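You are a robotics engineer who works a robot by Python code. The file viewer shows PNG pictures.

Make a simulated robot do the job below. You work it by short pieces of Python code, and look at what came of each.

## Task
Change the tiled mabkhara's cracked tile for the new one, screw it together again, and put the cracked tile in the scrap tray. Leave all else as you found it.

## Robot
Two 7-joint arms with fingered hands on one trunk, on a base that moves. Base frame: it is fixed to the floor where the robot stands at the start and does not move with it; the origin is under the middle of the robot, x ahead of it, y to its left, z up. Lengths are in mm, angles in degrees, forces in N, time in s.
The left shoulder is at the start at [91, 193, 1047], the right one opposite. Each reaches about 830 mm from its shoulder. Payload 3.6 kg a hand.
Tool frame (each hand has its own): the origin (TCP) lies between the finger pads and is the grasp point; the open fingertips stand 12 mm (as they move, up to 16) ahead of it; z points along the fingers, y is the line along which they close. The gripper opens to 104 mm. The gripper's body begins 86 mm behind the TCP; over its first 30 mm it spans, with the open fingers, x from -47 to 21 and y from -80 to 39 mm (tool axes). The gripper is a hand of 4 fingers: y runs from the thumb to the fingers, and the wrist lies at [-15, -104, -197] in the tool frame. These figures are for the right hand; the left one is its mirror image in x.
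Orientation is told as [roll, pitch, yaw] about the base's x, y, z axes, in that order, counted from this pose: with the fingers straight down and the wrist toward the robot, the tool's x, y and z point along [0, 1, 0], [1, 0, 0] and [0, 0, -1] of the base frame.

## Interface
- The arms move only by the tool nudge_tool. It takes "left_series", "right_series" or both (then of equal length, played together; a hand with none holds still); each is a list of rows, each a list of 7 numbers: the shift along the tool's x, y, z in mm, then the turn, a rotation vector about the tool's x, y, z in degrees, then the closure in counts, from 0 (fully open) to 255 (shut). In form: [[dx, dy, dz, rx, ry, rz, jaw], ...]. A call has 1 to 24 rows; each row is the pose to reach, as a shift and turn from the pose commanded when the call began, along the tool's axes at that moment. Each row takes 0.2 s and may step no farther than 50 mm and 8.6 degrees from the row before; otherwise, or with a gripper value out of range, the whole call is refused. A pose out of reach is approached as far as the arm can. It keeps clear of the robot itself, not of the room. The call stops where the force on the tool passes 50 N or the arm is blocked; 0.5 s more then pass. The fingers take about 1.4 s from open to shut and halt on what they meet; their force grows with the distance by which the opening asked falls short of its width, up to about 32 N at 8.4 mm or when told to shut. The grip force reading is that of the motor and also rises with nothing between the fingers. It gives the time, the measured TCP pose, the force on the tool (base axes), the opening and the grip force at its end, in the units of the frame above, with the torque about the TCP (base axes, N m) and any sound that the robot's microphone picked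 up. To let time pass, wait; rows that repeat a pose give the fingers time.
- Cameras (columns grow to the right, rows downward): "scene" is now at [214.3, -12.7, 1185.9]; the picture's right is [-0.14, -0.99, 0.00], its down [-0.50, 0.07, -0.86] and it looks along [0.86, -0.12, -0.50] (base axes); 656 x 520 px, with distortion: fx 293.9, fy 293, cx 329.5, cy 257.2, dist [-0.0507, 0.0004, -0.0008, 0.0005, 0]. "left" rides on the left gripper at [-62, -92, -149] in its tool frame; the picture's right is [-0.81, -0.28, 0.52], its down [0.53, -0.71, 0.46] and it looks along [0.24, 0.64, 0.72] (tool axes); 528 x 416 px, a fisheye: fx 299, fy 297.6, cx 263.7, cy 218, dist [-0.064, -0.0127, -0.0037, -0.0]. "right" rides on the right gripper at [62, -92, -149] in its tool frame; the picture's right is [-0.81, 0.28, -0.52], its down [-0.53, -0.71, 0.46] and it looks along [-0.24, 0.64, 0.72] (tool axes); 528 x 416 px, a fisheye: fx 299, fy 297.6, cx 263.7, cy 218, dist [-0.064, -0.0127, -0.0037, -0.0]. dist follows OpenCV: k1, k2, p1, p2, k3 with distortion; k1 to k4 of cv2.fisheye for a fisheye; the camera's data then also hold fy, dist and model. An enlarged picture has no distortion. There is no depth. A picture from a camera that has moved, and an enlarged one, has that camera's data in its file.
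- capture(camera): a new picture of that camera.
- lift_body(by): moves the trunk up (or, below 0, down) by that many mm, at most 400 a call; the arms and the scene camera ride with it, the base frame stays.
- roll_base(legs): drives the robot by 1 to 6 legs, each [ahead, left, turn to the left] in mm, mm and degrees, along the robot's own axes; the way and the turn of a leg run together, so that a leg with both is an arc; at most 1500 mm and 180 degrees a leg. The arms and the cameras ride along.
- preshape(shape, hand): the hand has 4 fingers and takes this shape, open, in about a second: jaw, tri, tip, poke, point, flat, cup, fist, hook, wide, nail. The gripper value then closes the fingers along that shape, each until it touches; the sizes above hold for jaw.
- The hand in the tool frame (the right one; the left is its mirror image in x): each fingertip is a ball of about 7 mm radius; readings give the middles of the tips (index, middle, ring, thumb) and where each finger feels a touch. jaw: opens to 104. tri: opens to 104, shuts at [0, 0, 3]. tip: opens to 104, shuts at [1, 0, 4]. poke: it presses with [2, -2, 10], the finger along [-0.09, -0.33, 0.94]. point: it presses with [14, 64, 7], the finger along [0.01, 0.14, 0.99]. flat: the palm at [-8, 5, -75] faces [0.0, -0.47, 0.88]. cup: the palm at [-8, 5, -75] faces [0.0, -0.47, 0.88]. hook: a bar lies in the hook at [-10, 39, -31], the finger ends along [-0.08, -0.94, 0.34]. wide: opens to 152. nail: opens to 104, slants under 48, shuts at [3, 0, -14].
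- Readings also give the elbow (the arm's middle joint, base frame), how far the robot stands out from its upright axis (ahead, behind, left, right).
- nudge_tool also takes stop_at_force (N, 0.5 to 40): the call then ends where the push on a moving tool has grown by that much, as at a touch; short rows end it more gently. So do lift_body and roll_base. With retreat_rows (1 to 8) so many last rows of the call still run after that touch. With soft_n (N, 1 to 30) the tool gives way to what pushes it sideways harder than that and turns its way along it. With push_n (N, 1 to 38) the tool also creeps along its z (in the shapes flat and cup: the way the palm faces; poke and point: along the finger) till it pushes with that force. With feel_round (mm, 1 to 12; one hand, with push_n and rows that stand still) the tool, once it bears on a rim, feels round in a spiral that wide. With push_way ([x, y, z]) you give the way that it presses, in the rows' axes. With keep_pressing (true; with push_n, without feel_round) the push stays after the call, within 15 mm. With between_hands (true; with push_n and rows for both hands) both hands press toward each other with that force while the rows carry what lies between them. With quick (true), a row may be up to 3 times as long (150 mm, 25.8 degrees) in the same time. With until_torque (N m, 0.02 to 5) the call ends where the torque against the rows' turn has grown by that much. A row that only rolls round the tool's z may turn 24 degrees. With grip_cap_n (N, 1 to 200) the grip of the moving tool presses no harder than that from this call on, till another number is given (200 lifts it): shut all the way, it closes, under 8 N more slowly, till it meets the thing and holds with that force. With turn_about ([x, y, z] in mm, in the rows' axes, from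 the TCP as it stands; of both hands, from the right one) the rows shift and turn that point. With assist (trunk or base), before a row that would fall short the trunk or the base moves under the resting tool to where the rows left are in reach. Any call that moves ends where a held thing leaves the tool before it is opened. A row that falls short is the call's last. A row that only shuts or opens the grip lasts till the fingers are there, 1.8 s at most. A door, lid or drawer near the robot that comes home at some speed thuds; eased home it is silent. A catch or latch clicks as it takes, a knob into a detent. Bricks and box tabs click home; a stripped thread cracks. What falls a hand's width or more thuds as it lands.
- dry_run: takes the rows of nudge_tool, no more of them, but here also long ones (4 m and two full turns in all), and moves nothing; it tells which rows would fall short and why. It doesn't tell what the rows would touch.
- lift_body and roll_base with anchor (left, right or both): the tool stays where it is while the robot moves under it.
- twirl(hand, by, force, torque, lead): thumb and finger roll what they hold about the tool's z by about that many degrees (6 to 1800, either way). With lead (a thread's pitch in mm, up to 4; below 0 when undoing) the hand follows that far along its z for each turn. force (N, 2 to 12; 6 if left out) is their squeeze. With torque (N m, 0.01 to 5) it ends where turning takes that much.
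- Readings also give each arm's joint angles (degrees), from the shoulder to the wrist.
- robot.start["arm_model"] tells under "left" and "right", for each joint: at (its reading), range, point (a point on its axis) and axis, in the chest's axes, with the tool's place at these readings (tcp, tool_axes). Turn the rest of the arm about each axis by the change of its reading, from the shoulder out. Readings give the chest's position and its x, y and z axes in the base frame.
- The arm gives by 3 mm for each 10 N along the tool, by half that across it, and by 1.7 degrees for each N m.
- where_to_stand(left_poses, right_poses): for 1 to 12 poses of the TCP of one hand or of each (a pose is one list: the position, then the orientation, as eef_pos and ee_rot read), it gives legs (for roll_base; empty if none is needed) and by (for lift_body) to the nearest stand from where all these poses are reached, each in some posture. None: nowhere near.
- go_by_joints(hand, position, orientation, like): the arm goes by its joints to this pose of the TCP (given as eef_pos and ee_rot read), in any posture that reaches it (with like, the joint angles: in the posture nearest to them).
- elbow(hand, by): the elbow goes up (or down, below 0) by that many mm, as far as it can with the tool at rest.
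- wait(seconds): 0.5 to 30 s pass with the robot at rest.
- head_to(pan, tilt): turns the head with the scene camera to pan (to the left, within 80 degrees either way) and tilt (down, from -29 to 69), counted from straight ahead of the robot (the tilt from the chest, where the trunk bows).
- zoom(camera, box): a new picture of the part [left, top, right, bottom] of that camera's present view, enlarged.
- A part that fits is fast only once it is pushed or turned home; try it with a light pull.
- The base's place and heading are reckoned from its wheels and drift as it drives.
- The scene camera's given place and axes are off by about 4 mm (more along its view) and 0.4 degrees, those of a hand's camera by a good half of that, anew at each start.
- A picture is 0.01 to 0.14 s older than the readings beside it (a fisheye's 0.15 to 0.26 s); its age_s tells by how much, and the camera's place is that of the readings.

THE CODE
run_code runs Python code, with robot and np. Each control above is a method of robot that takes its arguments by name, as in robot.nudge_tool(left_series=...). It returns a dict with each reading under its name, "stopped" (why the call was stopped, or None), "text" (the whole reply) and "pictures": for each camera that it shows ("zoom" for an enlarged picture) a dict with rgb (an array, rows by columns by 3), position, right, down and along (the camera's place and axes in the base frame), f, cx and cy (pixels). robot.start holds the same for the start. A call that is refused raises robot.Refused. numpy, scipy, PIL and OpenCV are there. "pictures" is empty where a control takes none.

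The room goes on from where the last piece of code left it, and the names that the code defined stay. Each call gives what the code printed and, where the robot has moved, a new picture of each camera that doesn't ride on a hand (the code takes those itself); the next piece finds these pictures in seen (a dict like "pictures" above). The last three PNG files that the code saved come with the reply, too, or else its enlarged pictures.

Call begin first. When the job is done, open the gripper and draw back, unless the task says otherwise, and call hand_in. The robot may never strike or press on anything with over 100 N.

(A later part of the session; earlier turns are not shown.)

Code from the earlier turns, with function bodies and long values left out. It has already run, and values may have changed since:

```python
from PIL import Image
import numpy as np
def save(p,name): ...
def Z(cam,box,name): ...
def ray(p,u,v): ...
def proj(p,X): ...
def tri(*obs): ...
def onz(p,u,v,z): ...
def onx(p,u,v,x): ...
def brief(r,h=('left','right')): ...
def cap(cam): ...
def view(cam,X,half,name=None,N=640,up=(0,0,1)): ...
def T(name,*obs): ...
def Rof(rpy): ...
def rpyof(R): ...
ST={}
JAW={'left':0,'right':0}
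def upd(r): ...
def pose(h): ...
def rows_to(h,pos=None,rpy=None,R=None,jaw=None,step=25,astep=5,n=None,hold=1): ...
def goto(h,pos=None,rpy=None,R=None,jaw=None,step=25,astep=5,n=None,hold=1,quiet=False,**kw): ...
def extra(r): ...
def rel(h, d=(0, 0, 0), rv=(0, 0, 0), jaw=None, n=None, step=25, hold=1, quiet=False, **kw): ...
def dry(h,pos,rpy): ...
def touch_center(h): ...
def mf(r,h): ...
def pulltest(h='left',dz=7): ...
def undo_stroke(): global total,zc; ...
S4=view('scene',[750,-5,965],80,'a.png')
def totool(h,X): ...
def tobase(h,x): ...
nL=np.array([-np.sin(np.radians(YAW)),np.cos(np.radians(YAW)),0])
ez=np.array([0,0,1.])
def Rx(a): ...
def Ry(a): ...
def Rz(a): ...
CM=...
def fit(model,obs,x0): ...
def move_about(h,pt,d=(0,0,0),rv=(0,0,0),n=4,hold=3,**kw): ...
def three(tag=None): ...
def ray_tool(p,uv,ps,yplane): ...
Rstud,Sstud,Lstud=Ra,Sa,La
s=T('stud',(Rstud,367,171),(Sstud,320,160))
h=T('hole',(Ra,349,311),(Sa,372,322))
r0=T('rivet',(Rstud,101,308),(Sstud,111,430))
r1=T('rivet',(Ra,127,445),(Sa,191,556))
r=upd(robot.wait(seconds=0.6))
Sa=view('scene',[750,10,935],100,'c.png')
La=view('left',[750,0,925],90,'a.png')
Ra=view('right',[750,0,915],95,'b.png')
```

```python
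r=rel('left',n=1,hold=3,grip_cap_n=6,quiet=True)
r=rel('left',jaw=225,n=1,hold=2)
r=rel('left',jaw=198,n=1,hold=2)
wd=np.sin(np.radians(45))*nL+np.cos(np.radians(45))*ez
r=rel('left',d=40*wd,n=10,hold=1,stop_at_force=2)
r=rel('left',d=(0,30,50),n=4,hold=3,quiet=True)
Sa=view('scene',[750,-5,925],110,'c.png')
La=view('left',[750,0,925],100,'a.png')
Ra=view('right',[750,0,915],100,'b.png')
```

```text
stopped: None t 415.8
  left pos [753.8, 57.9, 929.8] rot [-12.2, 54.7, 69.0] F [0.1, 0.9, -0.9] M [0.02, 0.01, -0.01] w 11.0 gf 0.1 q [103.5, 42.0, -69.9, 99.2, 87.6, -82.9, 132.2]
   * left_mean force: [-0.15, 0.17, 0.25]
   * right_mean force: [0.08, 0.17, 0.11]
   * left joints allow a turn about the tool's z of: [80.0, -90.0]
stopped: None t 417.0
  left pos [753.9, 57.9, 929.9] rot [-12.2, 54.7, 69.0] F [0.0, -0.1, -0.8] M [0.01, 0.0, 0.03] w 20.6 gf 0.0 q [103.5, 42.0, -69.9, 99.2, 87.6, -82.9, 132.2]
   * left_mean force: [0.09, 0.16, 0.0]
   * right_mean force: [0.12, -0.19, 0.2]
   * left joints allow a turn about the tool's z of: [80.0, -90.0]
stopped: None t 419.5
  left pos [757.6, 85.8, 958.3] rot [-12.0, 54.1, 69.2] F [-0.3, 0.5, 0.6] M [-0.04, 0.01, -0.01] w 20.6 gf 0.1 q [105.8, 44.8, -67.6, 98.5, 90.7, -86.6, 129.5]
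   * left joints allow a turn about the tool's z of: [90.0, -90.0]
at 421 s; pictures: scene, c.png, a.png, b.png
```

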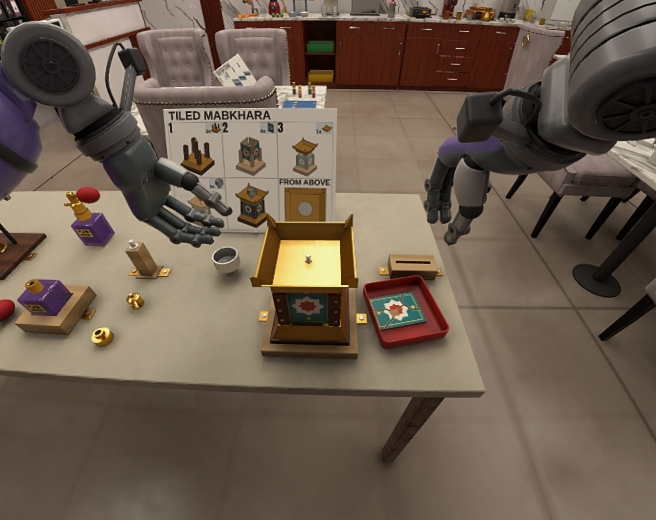

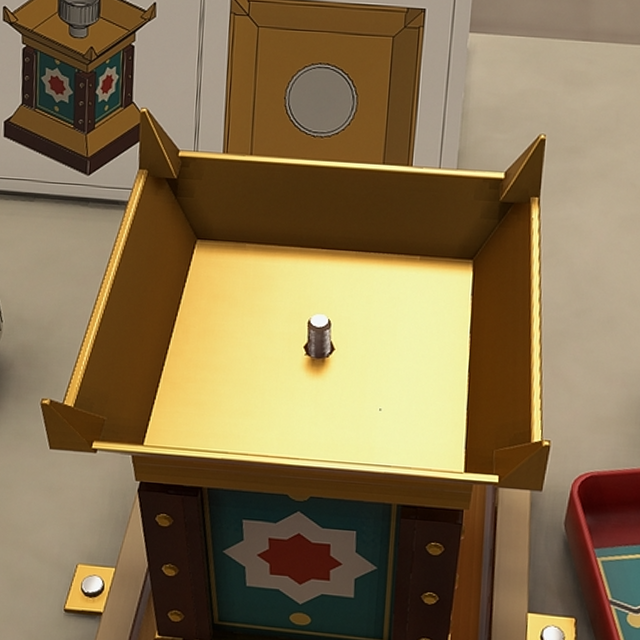

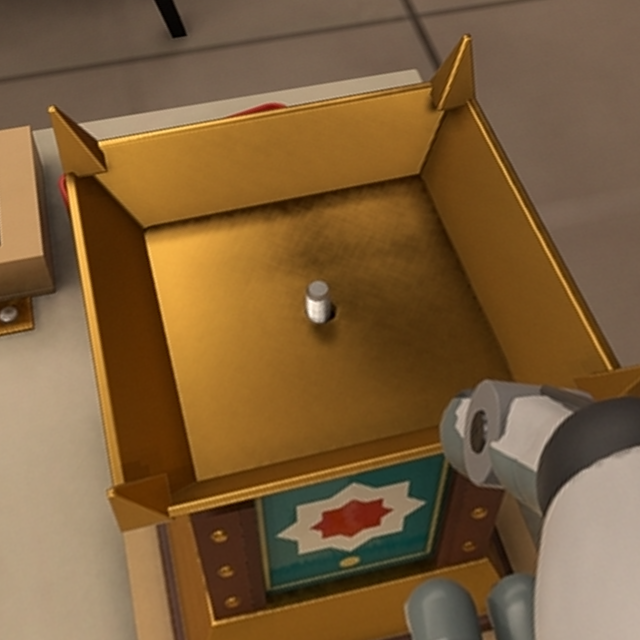

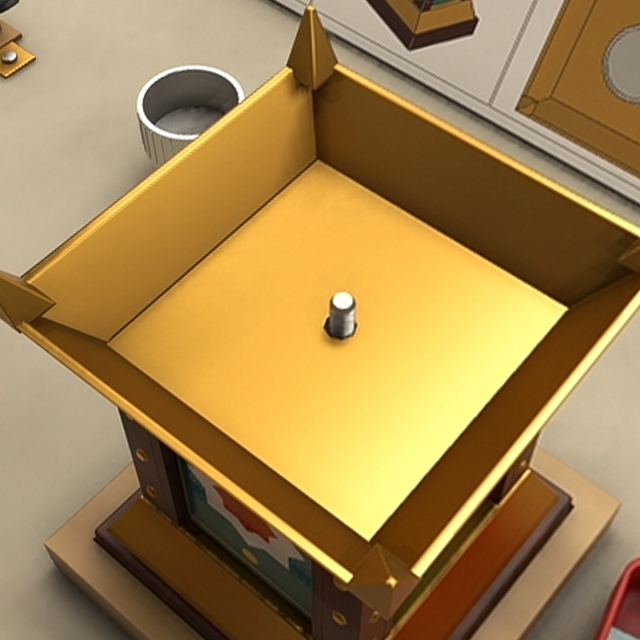

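```python
fit(CM,[(S4,{'hole':(321,471),'fBL':(166,327),'fBR':(523,358),'hBL':(103,160),'hBR':(613,199),'hFR':(613,595)})],[748,-4,920,0,0,-6])
fit(CM,[(Sa,{'hole':(319,349),'fBL':(196,240),'fBR':(473,259),'hBL':(143,110),'hBR':(543,136),'hFR':(547,442),'hFL':(45,402)})],[748,-4,920,0,0,-6])
fit(CM,[(La,{'hole':(322,313),'fBL':(196,480),'fBR':(146,229),'fFR':(421,175),'hBL':(112,490),'hBR':(53,108),'hFR':(468,37)})],[748,-4,920,0,0,-6])
fit(CM,[(Ra,{'hole':(340,327),'fBL':(317,159),'fBR':(568,308),'fFR':(370,541),'fFL':(109,343),'hBL':(310,8),'hFR':(393,582)})],[748,-4,920,0,0,-6])
Rs2,Ss2=Ra,Sa
r=goto('left',[840,190,980],[0,0,-10],astep=6,hold=1,jaw=60,grip_cap_n=200)
r=upd(robot.preshape(shape='tip',hand='left')); JAW['left']=0
r=goto('left',[884.5,175.5,860],[0,0,-10],step=15,hold=3,jaw=50)
L5b=view('left',[885,175,780],80,'b.png')
```

```text
fit [ 7.388e+02 -5.400e+00  9.241e+02 -1.000e-01  7.000e-01 -6.800e+00] rms 1.9
fit [ 7.392e+02 -5.000e+00  9.229e+02  0.000e+00  6.000e-01 -5.500e+00] rms 1.2
fit [ 7.459e+02 -8.800e+00  9.173e+02  7.000e-01 -2.000e-01 -5.000e+00] rms 1.7
fit [ 7.487e+02 -8.700e+00  9.200e+02 -5.000e-01  6.000e-01 -5.300e+00] rms 1.4
stopped: None t 424.8
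  left pos [839.5, 187.9, 979.8] rot [-0.1, -0.4, -10.0] F [-0.2, -0.3, -0.9] M [-0.02, 0.02, 0.0] w 81.7 gf 0.1 q [114.7, 49.9, -75.1, 98.2, 64.8, -71.1, 39.4]
   * left joints allow a turn about the tool's z of: [100.0, -140.0]
stopped: None t 429.0
  left pos [883.5, 175.8, 858.8] rot [0.1, 0.2, -9.9] F [-0.1, 0.2, -0.2] M [0.01, -0.01, -0.06] w 90.5 gf 0.1 q [103.5, 41.1, -78.9, 82.9, 56.1, -57.6, 37.4]
   * left_mean force: [-0.08, -0.1, -0.03]
   * right_mean force: [-0.08, -0.06, -0.07]
   * left joints allow a turn about the tool's z of: [70.0, -100.0]
at 431 s; pictures: scene, b.png
```

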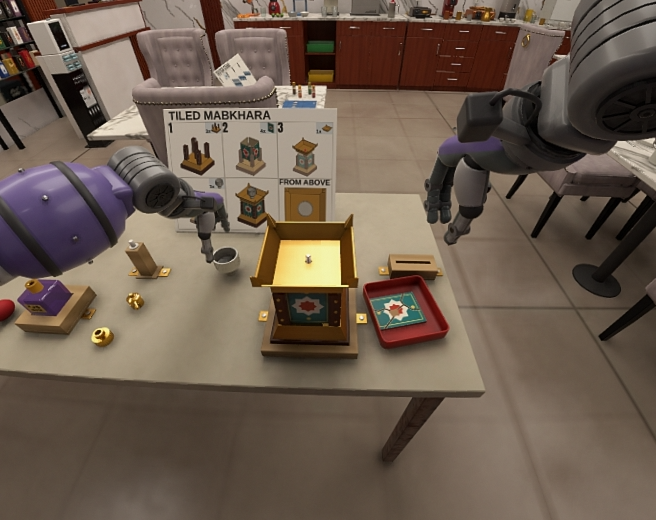

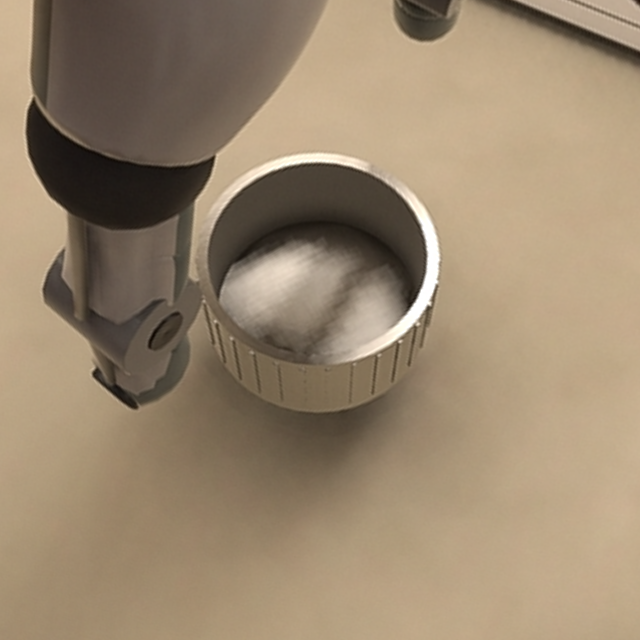

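```python
r=goto('left',[884.5,175.5,825],[0,0,-10],step=12,hold=2,jaw=70,quiet=True)
r=goto('left',[884.5,175.5,799.5],[0,0,-10],step=4,hold=3,stop_at_force=2)
r=rel('left',jaw=255,n=1,hold=3,grip_cap_n=4); touch_center('left')
Lc=view('left',[885,175,790],60,'b.png')
Sc=view('scene',[885,175,785],60,'a.png')
```

```text
stopped: None t 436.5
  left pos [882.8, 175.5, 799.6] rot [-0.1, 0.2, -9.9] F [0.3, -0.2, 0.1] M [-0.01, 0.0, -0.04] w 73.2 gf 0.0 q [97.3, 39.2, -79.4, 78.5, 51.8, -51.2, 38.0]
   * left_mean force: [-0.12, 0.05, -0.35]
   * right_mean force: [-0.02, -0.09, -0.03]
   * left joints allow a turn about the tool's z of: [70.0, -100.0]
stopped: None t 438.5
  left pos [883.1, 176.0, 799.5] rot [-0.1, 0.2, -9.9] F [0.5, 0.0, 0.5] M [-0.03, 0.03, 0.0] w 47.7 gf 4.1 q [98.0, 39.2, -81.0, 78.2, 52.2, -50.5, 38.6]
   * left_mean force: [0.35, 0.21, 0.24]
   * left_touch: [[-0.3, 25.2, 3.9], -, -, [-0.4, -27.3, 3.1]]
   * right_mean force: [0.1, -0.1, -0.25]
   * left joints allow a turn about the tool's z of: [70.0, -100.0]
   touch [[-0.3, 25.2, 3.9], None, None, [-0.4, -27.3, 3.1]] tips [[-0.4, 29.7, 3.9], [8.9, -3.8, -54.3], [25.0, -6.7, -62.6], [0.0, -32.5, 3.0]]
   mid tool [-0.2 -1.4  3.4] base [881.7 176.  796.1]
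at 438 s; pictures: scene, b.png, a.png
```

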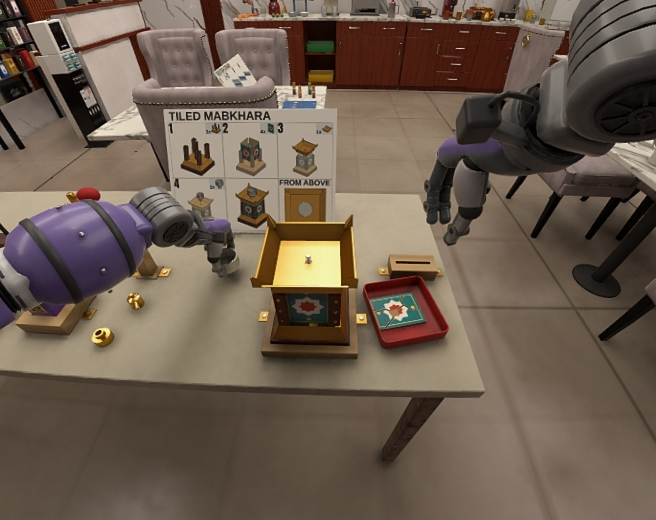

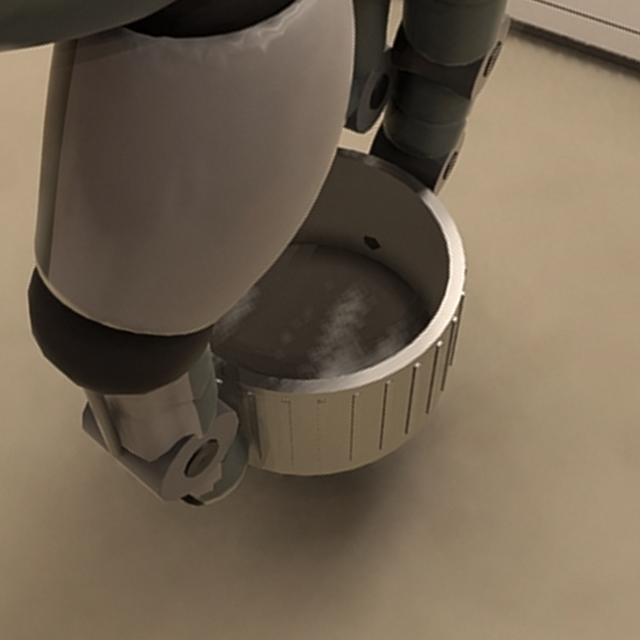

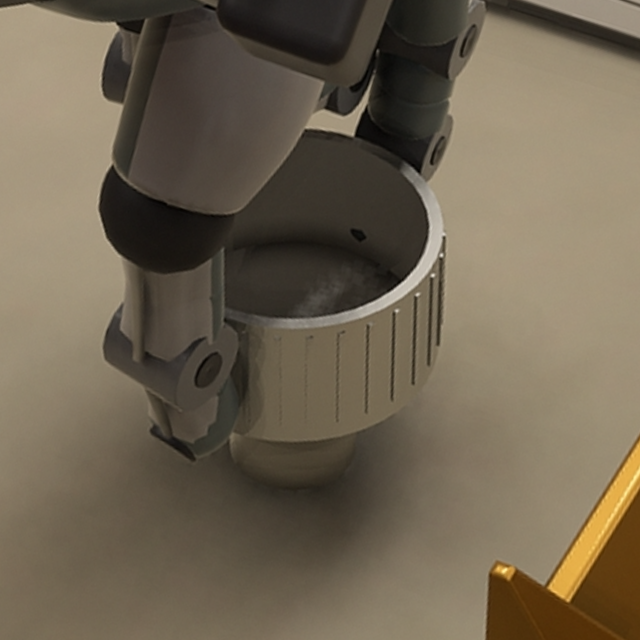

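```python
r=rel('left',d=(0,0,30),n=5,hold=0,grip_cap_n=8,quiet=True)
r=goto('left',[870,160,1030],[0,0,-10],step=25,hold=0,quiet=True)
dry('right',[790,-185,890],[0,0,60])
r=goto('right',[770,-185,980],[0,0,60],astep=6,hold=0,quiet=True)
r=goto('right',[790,-185,890],[0,0,60],step=15,hold=3)
Rs3=view('right',[748,-6,945],45,'b.png')
Ss3=view('scene',[748,-6,945],45,'a.png')
```

```text
every row is in reach
right fingertips at the last pose, as now bent (base frame): [[791.0, -166.0, 886.0], [806.0, -175.0, 886.0], [807.0, -204.0, 946.0], [780.0, -202.0, 887.0]]
stopped: None t 446.5
  right pos [789.7, -186.4, 891.3] rot [-0.1, 0.0, 59.8] F [0.1, 0.3, -0.4] M [0.0, 0.0, -0.03] w 22.2 gf 0.0 q [110.3, 54.8, -84.6, 91.9, 100.9, -53.9, -28.8]
   * left_mean force: [0.0, 0.18, -1.12]
   * left_touch: [[0.6, 26.9, 3.6], -, -, [-0.6, -27.1, 3.0]]
   * right_mean force: [0.46, 0.16, -0.09]
   * right joints allow a turn about the tool's z of: [190.0, -130.0]
at 447 s; pictures: scene, b.png, a.png
```

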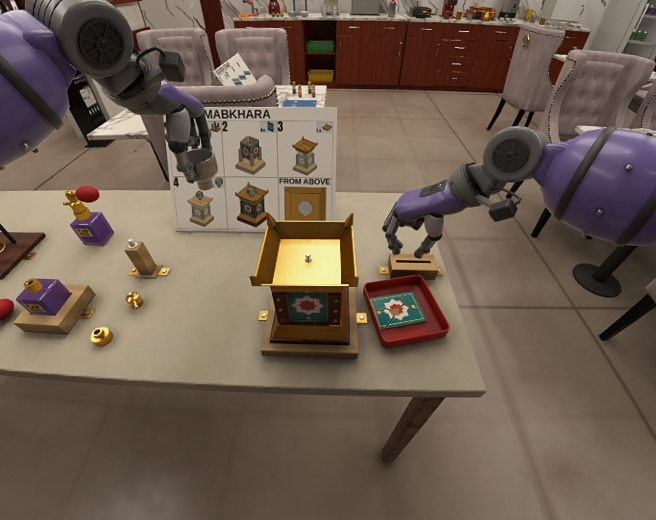

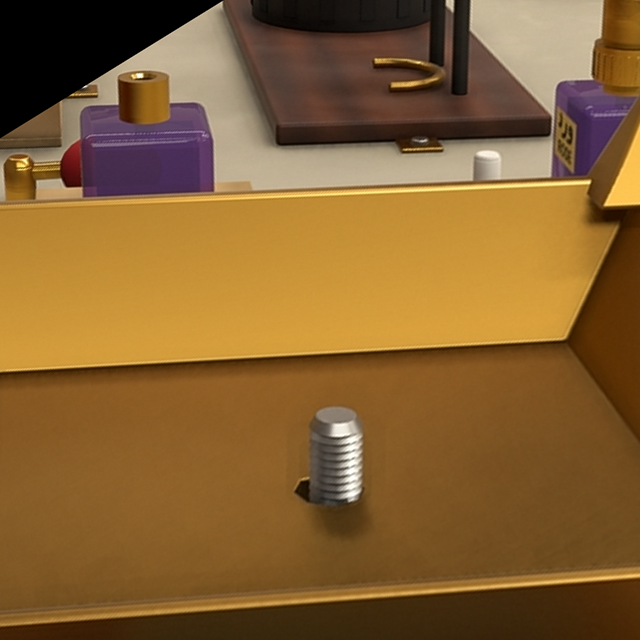

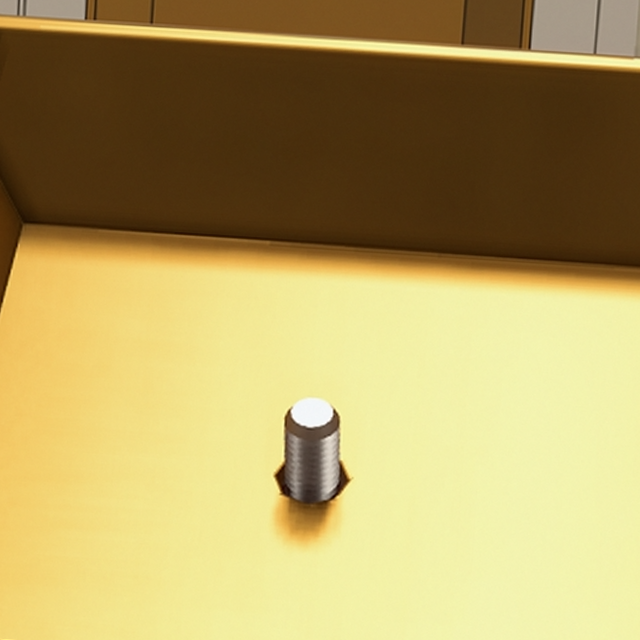

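```python
r=goto('left',[747.5,-5.5,1020],[0,0,-20],step=20,hold=1,quiet=True)
r=goto('left',[747.5,-5.5,985],[0,0,-20],step=6,hold=4,stop_at_force=2)
Ra=view('right',[748,-6,945],45,'b.png')
Sa=view('scene',[748,-6,945],45,'a.png')
```

```text
stopped: None t 451.8
  left pos [746.4, -6.1, 982.8] rot [-0.3, -0.1, -19.9] F [-0.7, -0.3, -1.0] M [-0.01, -0.01, 0.02] w 46.9 gf 8.8 q [115.7, 29.9, -77.8, 112.5, 57.7, -82.5, 61.6]
   * left_mean force: [-0.09, 0.12, -1.11]
   * left_touch: [[0.7, 25.7, 3.3], -, -, [0.2, -27.3, 2.6]]
   * right_mean force: [-0.08, -0.13, -0.06]
   * left joints allow a turn about the tool's z of: [190.0, -140.0]
at 452 s; pictures: scene, b.png, a.png
```

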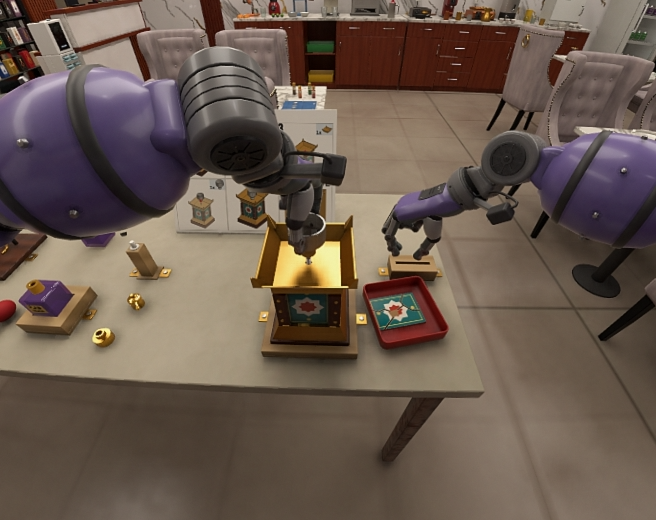

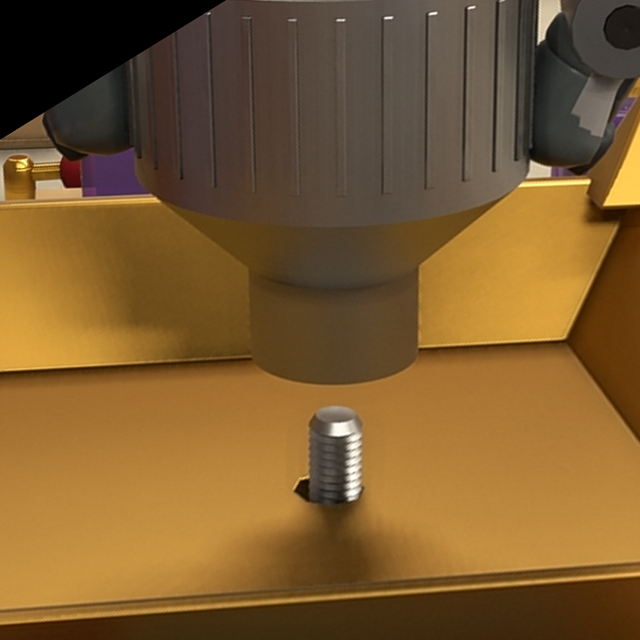

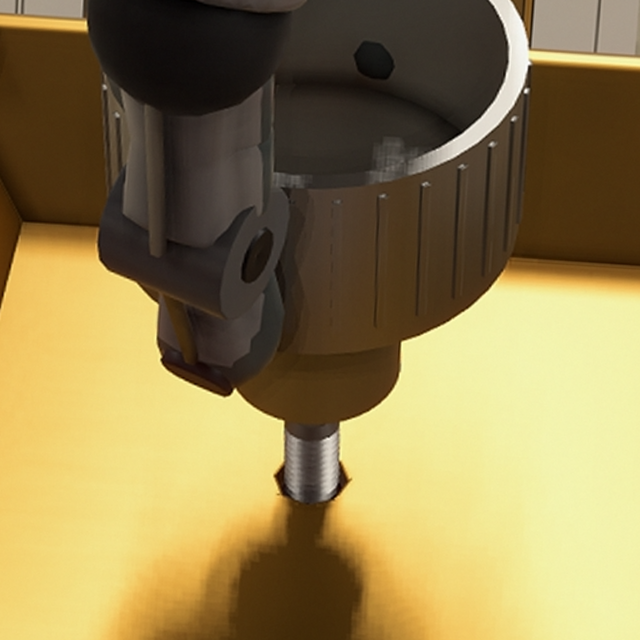

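```python
r=rel('left',d=(0,0.4,-22),n=20,hold=2,stop_at_force=2.5)
r=upd(robot.wait(seconds=0.6)); brief(r,('left',)); extra(r)
Ra=view('right',[748,-6,945],45,'b.png')
Sa=view('scene',[748,-6,945],45,'a.png')
```

```text
stopped: stopped in row 17 (left hand): the force on the tool changed by as much as was asked; the commanded pose now lies on the row's line, as far along as the tool got t 455.8
  left pos [747.2, -5.0, 966.7] rot [-0.3, -0.1, -19.9] F [1.1, 0.1, -1.6] M [-0.01, 0.05, -0.01] w 47.3 gf 8.0 q [113.7, 30.2, -78.8, 112.8, 55.6, -81.4, 61.9]
   * left_touch: [[-0.4, 25.9, 4.5], -, -, [0.1, -25.7, 2.9]]
   * left joints allow a turn about the tool's z of: [190.0, -150.0]
   * stopped in row 17 (left hand): the force on the tool changed by as much as was asked; the commanded pose now lies on the row's line, as far along as the tool got
stopped: None t 456.4
  left pos [747.2, -5.0, 966.7] rot [-0.3, -0.1, -19.9] F [0.8, -0.7, -1.8] M [0.0, 0.02, 0.0] w 47.3 gf 8.2 q [113.7, 30.2, -78.8, 112.8, 55.6, -81.4, 61.9]
   * left_mean force: [0.61, -0.3, -1.39]
   * left_touch: [[0.0, 25.7, 4.2], -, -, [0.2, -26.2, 2.6]]
   * right_mean force: [0.05, -0.07, 0.24]
at 456 s; pictures: scene, b.png, a.png
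```

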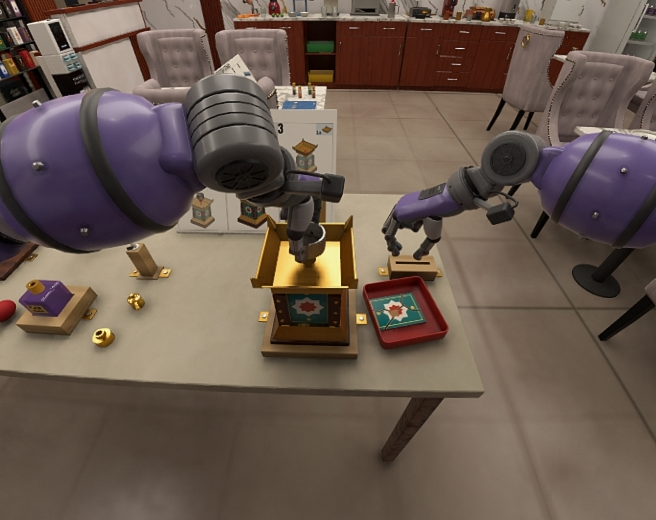

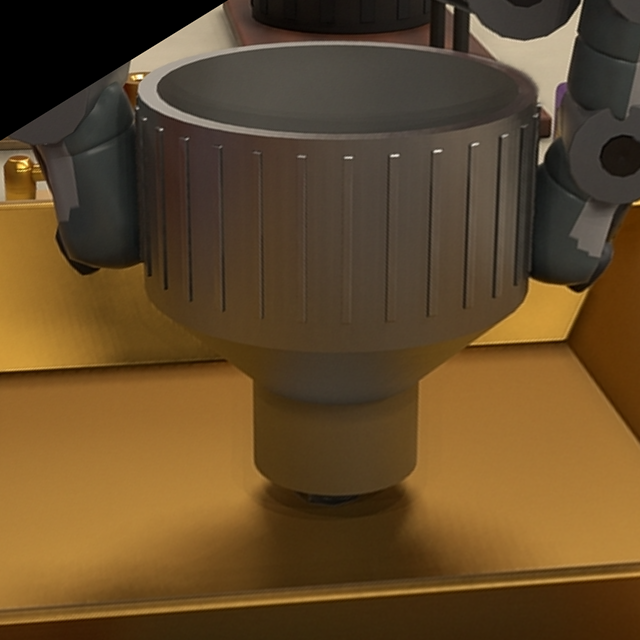

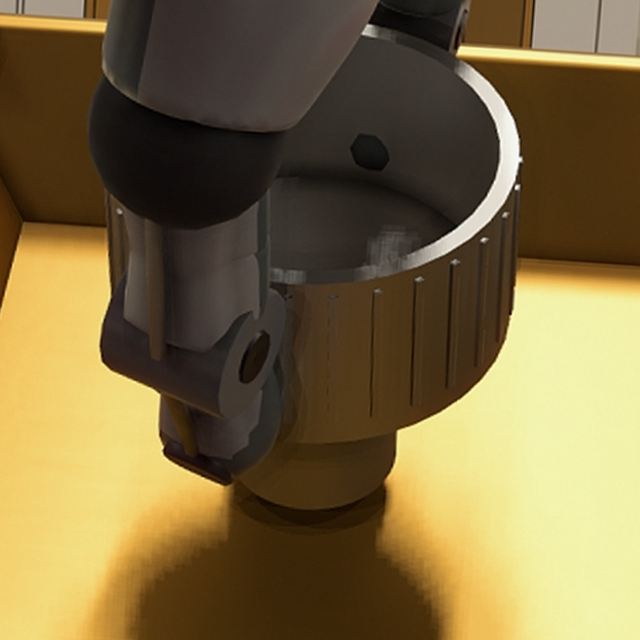

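```python
A0=Ra
r=rel('left',d=(0,0,0),rv=(0,0,-110),n=20,hold=2,push_n=3)
held=pulltest(dz=5)
Ra=view('right',[748,-6,945],45,'b.png')
```

```text
stopped: None t 460.9
  left pos [746.0, -4.1, 965.6] rot [-0.2, 0.1, -130.0] F [1.7, -2.2, 1.6] M [0.01, -0.01, 0.06] w 46.9 gf 7.7 q [110.6, 15.1, -67.6, 64.3, 110.0, -97.7, -77.4]
   * left_mean force: [1.9, -1.22, 1.72]
   * left_touch: [[0.6, 26.4, 3.5], -, -, [1.3, -26.5, 2.5]]
   * right_mean force: [0.16, 0.42, 0.1]
   * left joints allow a turn about the tool's z of: [80.0, -250.0]
  pull: z 965.6 -> 966.1 F [ 0.  -1.1 -1. ] w 46.8 stopped True
at 462 s; pictures: scene, b.png
```

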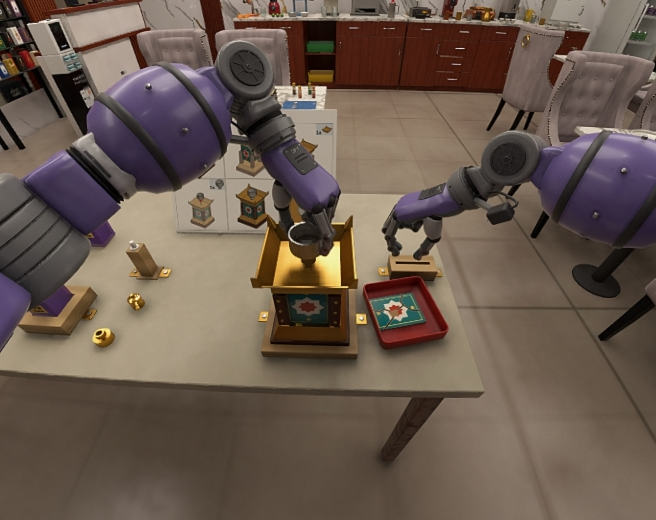

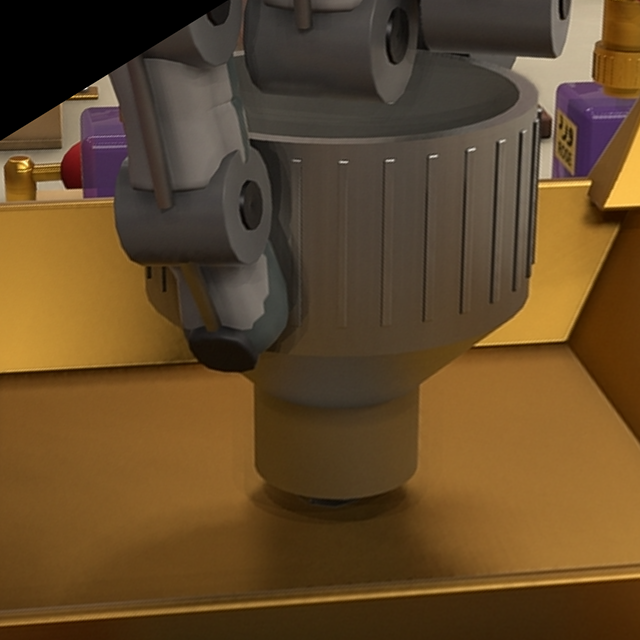

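```python
tot=110; zc=965.5
def tighten_stroke(tq=0.15,cap=7,n=16):
    global tot,zc
    rel('left',jaw=85,n=1,hold=2,quiet=True)
    goto('left',[746.8,-5.0,zc],[0,0,-15],astep=8,quiet=True)
    goto('left',[746.8,-5.0,zc],[0,0,-15],quiet=True)
    rel('left',jaw=255,hold=2,grip_cap_n=cap,quiet=True)
    y0=ST['left_ee_rot'][2]
    r=rel('left',d=(0.6,-0.8,-0.5),rv=(0,0,-115),n=n,hold=2,quiet=True,until_torque=tq)
    dy=y0-r['left_ee_rot'][2]; tot+=dy; zc-=dy*1.25/360
    print('tot',round(tot),r['left_eef_pos'],mf(r,'left'),r['left_moment'],r['left_elbow'],r['stopped'])
    return r
for k in range(5):
    r=tighten_stroke()
    if r['stopped']: break
Ra=view('right',[748,-6,945],45,'b.png')
```

```text
tot 225 [747.7, -5.0, 966.4] [-0.01 -0.42 -0.23] [0.0, 0.01, 0.05] [611.8, 246.2, 1102.2] None
tot 340 [747.0, -6.4, 966.0] [ 1.62 -1.25 -0.24] [-0.08, 0.0, 0.06] [607.0, 245.5, 1106.6] None
tot 455 [747.5, -6.4, 962.6] [-0.04 -0.76  0.78] [-0.06, 0.02, 0.05] [608.7, 248.6, 1109.1] None
tot 570 [747.6, -5.1, 965.7] [ 0.32 -0.71  0.09] [0.01, -0.01, 0.06] [609.1, 248.5, 1114.7] None
tot 685 [746.5, -4.8, 963.8] [ 1.65 -1.15  0.09] [-0.03, 0.0, 0.04] [606.2, 251.4, 1115.9] None
at 520 s; pictures: scene, b.png
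```

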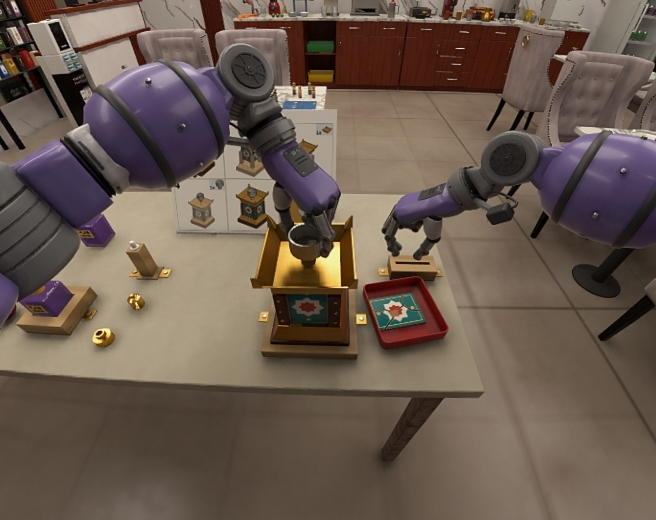

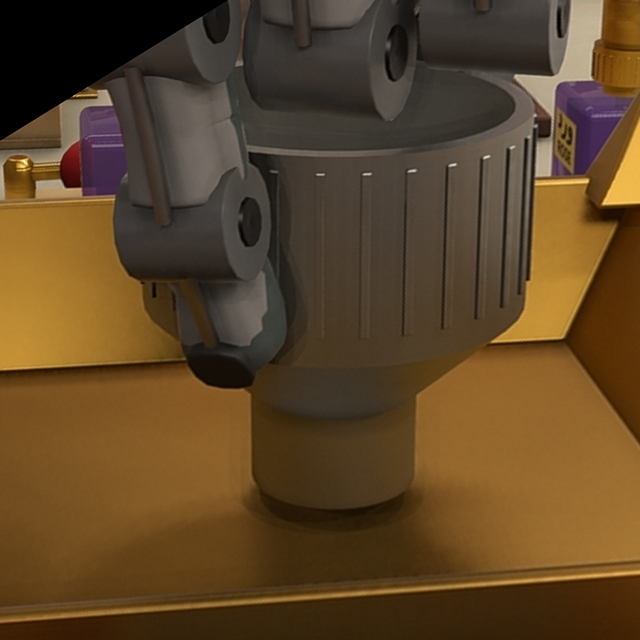

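```python
for k in range(9):
    r=tighten_stroke(n=16 if tot<1250 else 22)
    if r['stopped']: break
Ra=view('right',[748,-6,945],45,'b.png')
```

```text
tot 800 [746.9, -5.6, 962.3] [2.03 3.03 0.62] [0.05, -0.03, 0.04] [609.0, 253.0, 1118.5] None
tot 916 [747.9, -5.2, 962.3] [0.79 2.15 0.22] [0.01, 0.01, 0.06] [609.1, 252.8, 1121.5] None
tot 1031 [748.3, -6.4, 961.4] [ 3.42 -0.74  0.13] [-0.02, 0.02, 0.01] [605.4, 252.3, 1121.9] None
tot 1146 [746.9, -5.4, 963.5] [0.52 0.67 0.56] [0.01, 0.0, 0.02] [610.2, 254.9, 1126.6] None
tot 1261 [746.5, -6.2, 960.8] [-0.07 -2.38  0.55] [-0.01, 0.05, 0.02] [609.8, 253.0, 1136.3] None
tot 1376 [747.5, -6.0, 960.5] [ 0.27 -0.8  -0.04] [0.03, 0.0, 0.03] [606.9, 253.2, 1136.3] None
tot 1491 [748.0, -4.4, 960.5] [-0.04  0.5   0.21] [0.04, -0.05, 0.05] [608.9, 255.2, 1138.5] None
stopped: stopped in row 7 (left hand): the torque grew by the amount asked; the commanded pose is now the measured one t 616.8
  left pos [746.5, -4.8, 959.7] rot [0.2, -0.3, -46.5] F [-0.8, -1.8, -0.1] M [-0.02, -0.02, 0.08] w 45.7 gf 6.9 q [132.0, 34.5, -103.2, 108.3, 77.1, -48.6, 34.7]
   * left_touch: [[-0.6, 27.4, 4.0], -, -, [0.4, -24.9, 3.1]]
   * left joints allow a turn about the tool's z of: [170.0, -160.0]
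   * stopped in row 7 (left hand): the torque grew by the amount asked; the commanded pose is now the measured one
tot 1522 [746.5, -4.8, 959.7] [-0.8 -1.8 -0.1] [-0.02, -0.02, 0.08] [567.7, 346.4, 1199.2] stopped in row 7 (left hand): the torque grew by the amount asked; the commanded pose is now the measured one
at 617 s; pictures: scene, b.png
```

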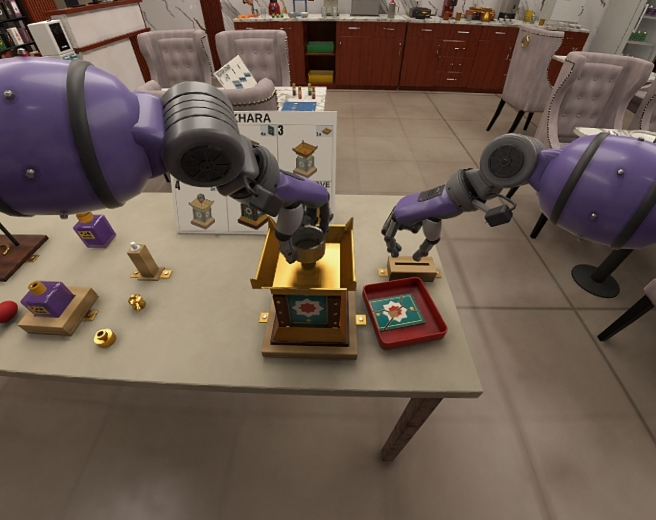

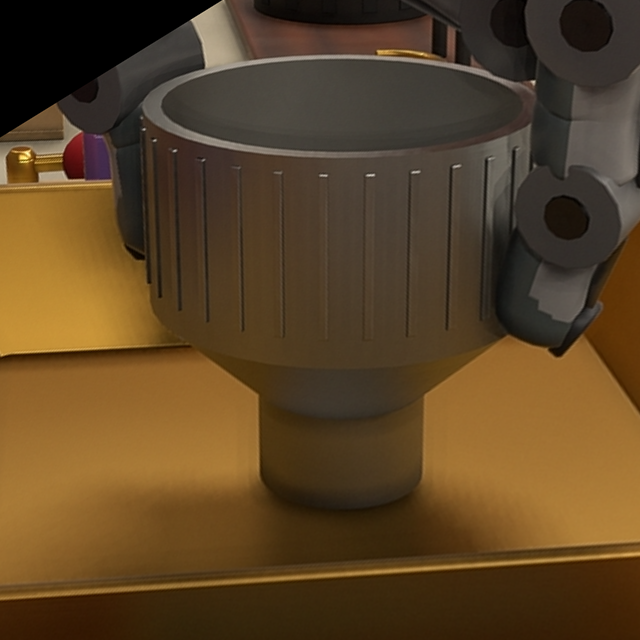

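```python
r=rel('left',n=1,hold=3,grip_cap_n=14,quiet=True)
ims=[view('right',[748,-6,945],45)['rgb'][100:380]]
for k in range(8):
    r=rel('left',rv=(0,0,-3),n=3,hold=2,quiet=True)
    print(r['left_ee_rot'],r['left_moment'],mf(r,'left'),r['left_gripper_width'],r.get('left_touch'))
    for l in r['text'].split('\n'):
        if 'sound' in l.lower() or 'heard' in l.lower(): print(l)
    if k%2==1: ims.append(view('right',[748,-6,945],45)['rgb'][100:380])
    if r['left_moment'][2]>0.36: break
ims.append(view('right',[748,-6,945],45)['rgb'][100:380])
Image.fromarray(np.vstack(ims)).save('b.png')
```

```text
[0.2, -0.3, -49.7] [-0.01, 0.0, 0.19] [-0.02 -1.42  0.17] 44.8 [[-0.1, 26.9, 3.3], None, None, [0.0, -25.7, 2.7]]
[0.3, -0.4, -52.4] [-0.01, 0.02, 0.17] [ 0.68 -0.94 -0.16] 44.6 [[0.4, 26.9, 4.3], None, None, [-1.1, -24.8, 3.3]]
[0.3, -0.5, -55.6] [0.0, -0.01, 0.21] [-0.28 -0.42 -0.18] 45.6 [[-1.3, 28.0, 4.4], None, None, [-0.2, -26.0, 2.9]]
[0.0, -0.3, -58.3] [-0.09, -0.06, 0.25] [ 0.21 -0.66  0.36] 45.5 [[-1.4, 27.3, 3.0], None, None, [0.2, -25.8, 3.4]]
[-0.1, -0.4, -61.2] [-0.02, -0.01, 0.22] [ 0.31 -0.39  0.04] 44.6 [[1.0, 26.3, 3.8], None, None, [-0.1, -24.8, 4.2]]
[0.0, -0.4, -64.1] [0.0, -0.05, 0.25] [-0.4  -0.11 -0.15] 44.6 [[0.7, 27.6, 3.7], None, None, [0.2, -25.0, 2.7]]
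[0.3, -0.4, -67.5] [-0.01, 0.02, 0.26] [ 0.27 -0.71 -0.07] 45.1 [[0.1, 27.4, 4.0], None, None, [0.3, -26.4, 3.5]]
[0.3, -0.4, -70.0] [-0.03, -0.03, 0.28] [ 2.22 -0.89  0.03] 45.1 [[-0.2, 26.7, 3.9], None, None, [0.3, -24.3, 2.9]]
at 627 s; pictures: scene, b.png
```

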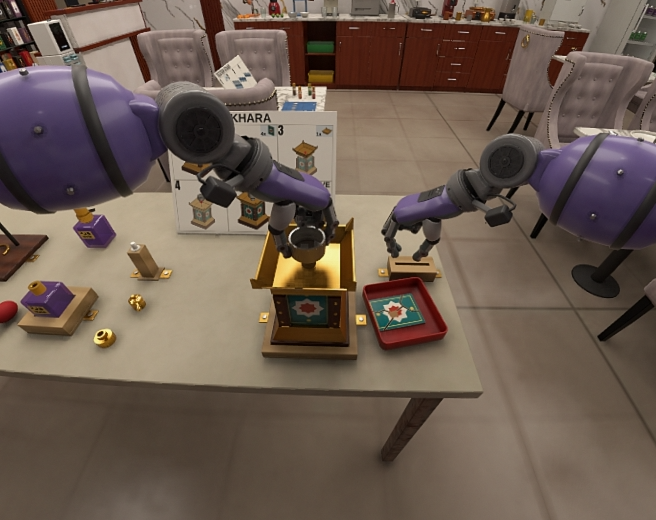

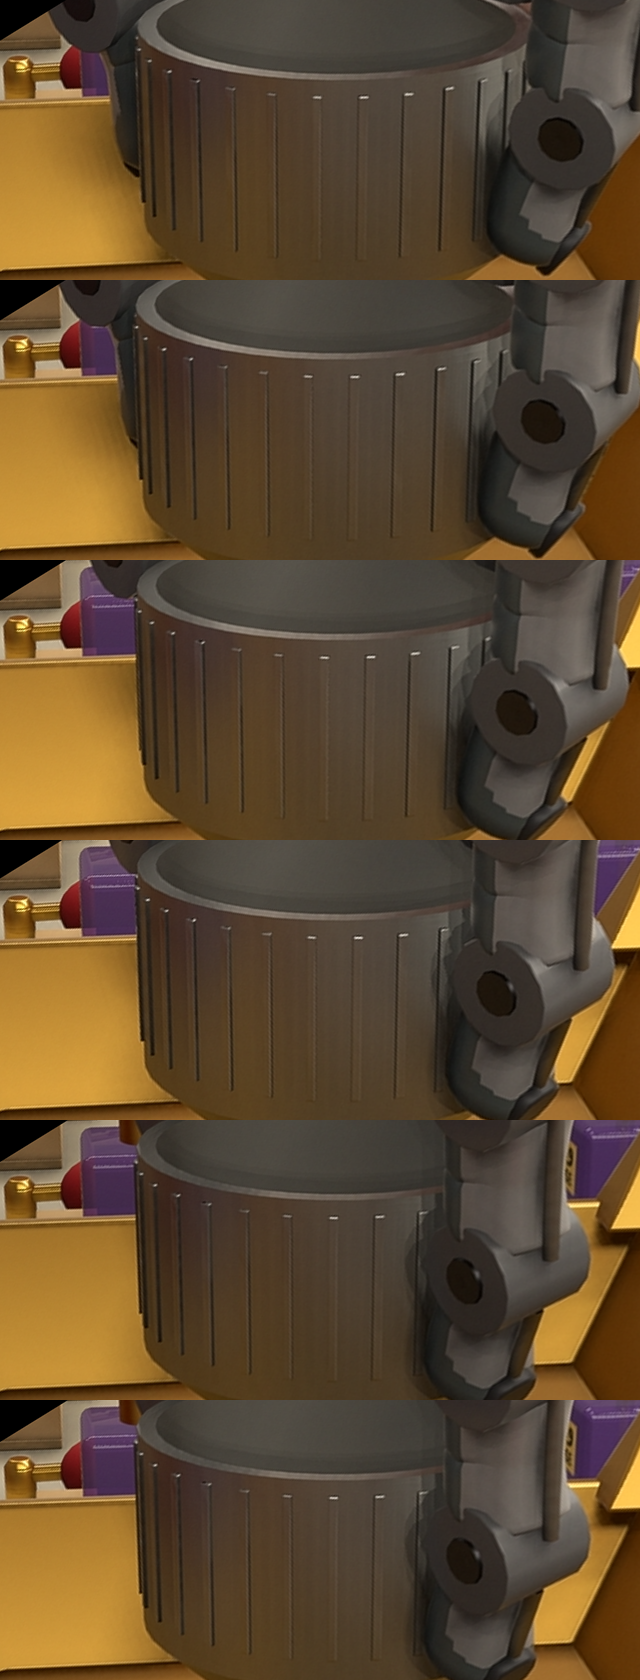

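```python
ims=[]
for k in range(8):
    r=rel('left',rv=(0,0,-3),n=3,hold=2,quiet=True)
    ms=[r['left_moment'][2]]+[upd(robot.wait(seconds=0.5))['left_moment'][2]]
    print(r['left_ee_rot'],ms,mf(r,'left'),r['left_gripper_width'],r.get('left_touch'))
    for l in r['text'].split('\n'):
        if 'sound' in l.lower() or 'heard' in l.lower(): print(l)
    ims.append(view('right',[748,-6,945],45)['rgb'][150:270])
    if np.mean(ms)>0.36: break
Image.fromarray(np.vstack(ims)).save('b.png')
```

```text
[0.3, -0.5, -73.3] [0.31, 0.33] [ 1.5  -1.04 -0.13] 45.2 [[0.0, 26.4, 4.2], None, None, [1.2, -25.3, 2.2]]
[0.3, -0.2, -76.4] [0.35, 0.38] [ 0.11 -2.38  0.24] 45.9 [[0.0, 27.0, 4.2], None, None, [1.4, -24.5, 2.4]]
at 630 s; pictures: scene, b.png
```

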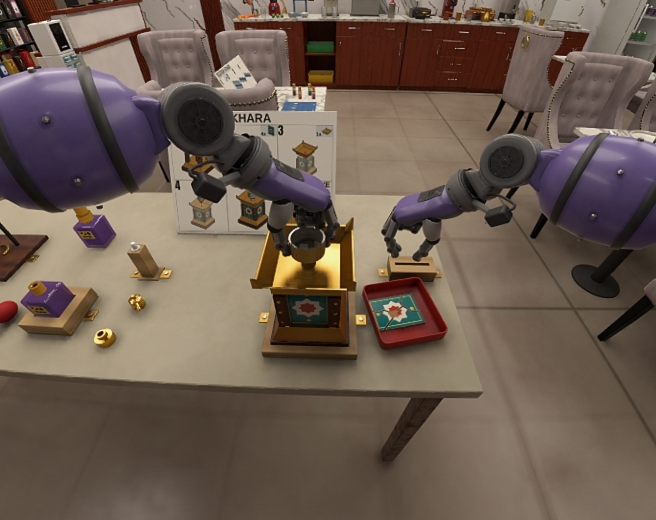

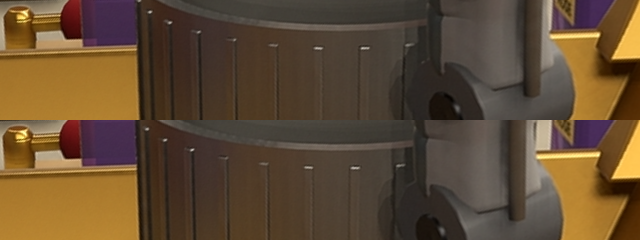

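```python
ims=[]
for k in range(6):
    r=rel('left',rv=(0,0,-2),n=2,hold=2,quiet=True)
    ms=[r['left_moment'][2]]+[upd(robot.wait(seconds=0.5))['left_moment'][2]]
    print(r['left_ee_rot'],ms,mf(r,'left'),r['left_gripper_width'],r.get('left_touch'))
    for l in r['text'].split('\n'):
        if 'sound' in l.lower() or 'heard' in l.lower(): print(l)
    ims.append(view('right',[748,-6,945],45)['rgb'][150:270])
    if np.mean(ms)>0.45: break
Image.fromarray(np.vstack(ims)).save('b.png')
```

```text
[0.4, -0.3, -77.9] [0.33, 0.31] [-1.03 -0.7  -0.19] 45.9 [[0.2, 26.4, 4.7], None, None, [1.9, -24.7, 3.0]]
[0.3, -0.5, -80.3] [0.38, 0.37] [-0.87 -0.58  0.42] 45.9 [[-0.2, 27.3, 4.2], None, None, [-0.2, -24.4, 3.8]]
[0.2, -0.5, -82.4] [0.35, 0.39] [-1.17 -2.38 -0.22] 46.0 [[-0.5, 27.0, 4.1], None, None, [-0.1, -24.7, 2.8]]
[0.3, -0.2, -84.3] [0.33, 0.39] [ 0.18 -1.41 -0.04] 45.9 [[0.3, 26.9, 4.0], None, None, [-0.2, -24.3, 4.0]]
[0.0, -0.2, -86.2] [0.41, 0.35] [ 1.6  -3.36 -0.45] 45.3 [[-0.3, 28.5, 3.9], None, None, [1.0, -25.3, 2.1]]
[0.1, -0.4, -88.1] [0.38, 0.4] [ 1.39 -1.96 -0.3 ] 45.3 [[-0.2, 27.5, 3.3], None, None, [1.5, -25.5, 2.6]]
at 639 s; pictures: scene, b.png
```

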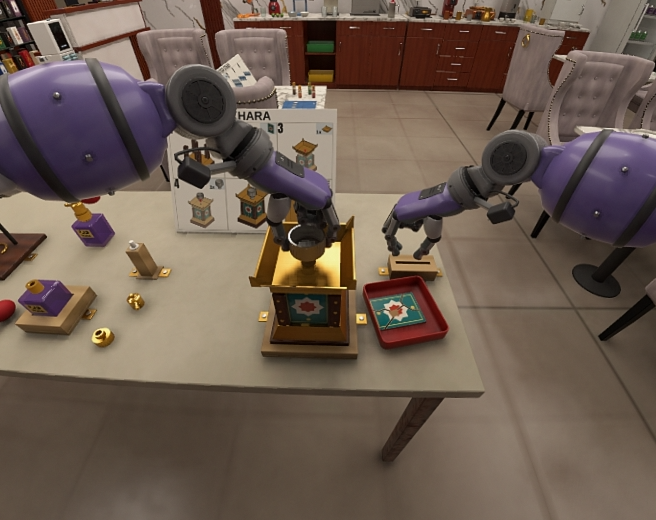

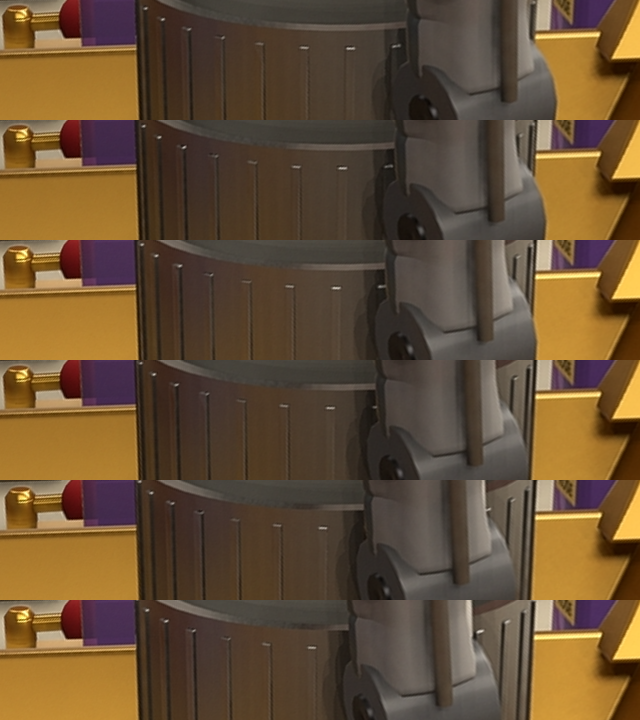

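```python
r=rel('left',jaw=110,n=1,hold=2,quiet=True)
r=rel('left',jaw=50,n=1,hold=1,quiet=True)
r=rel('left',d=(0,0,70),n=7,hold=1,stop_at_force=3)
r=goto('left',[720,150,1060],[0,0,-20],astep=6,hold=2,jaw=0,grip_cap_n=200)
Ra=view('right',[748,-6,890],120,'b.png')
Sa=view('scene',[750,-5,880],150,'a.png')
La=view('left',[750,-5,880],150,'c.png')
```

```text
stopped: None t 645.2
  left pos [747.4, -3.6, 1029.4] rot [0.1, -0.3, -88.8] F [0.7, 0.3, -0.1] M [0.0, 0.01, -0.01] w 83.9 gf 0.0 q [129.1, 31.0, -87.8, 87.6, 117.8, -65.5, -34.8]
   * left joints allow a turn about the tool's z of: [80.0, -220.0]
stopped: None t 648.2
  left pos [720.1, 149.1, 1060.9] rot [0.0, -0.4, -19.8] F [0.0, 0.0, -0.2] M [0.01, -0.01, -0.02] w 95.0 gf 0.0 q [150.2, 58.1, -102.1, 121.4, 83.9, -66.6, 47.4]
   * left_mean force: [0.18, 0.94, -0.29]
   * right_mean force: [0.03, -0.18, -0.12]
   * left joints allow a turn about the tool's z of: [190.0, -160.0]
at 653 s; pictures: scene, b.png, a.png, c.png
```

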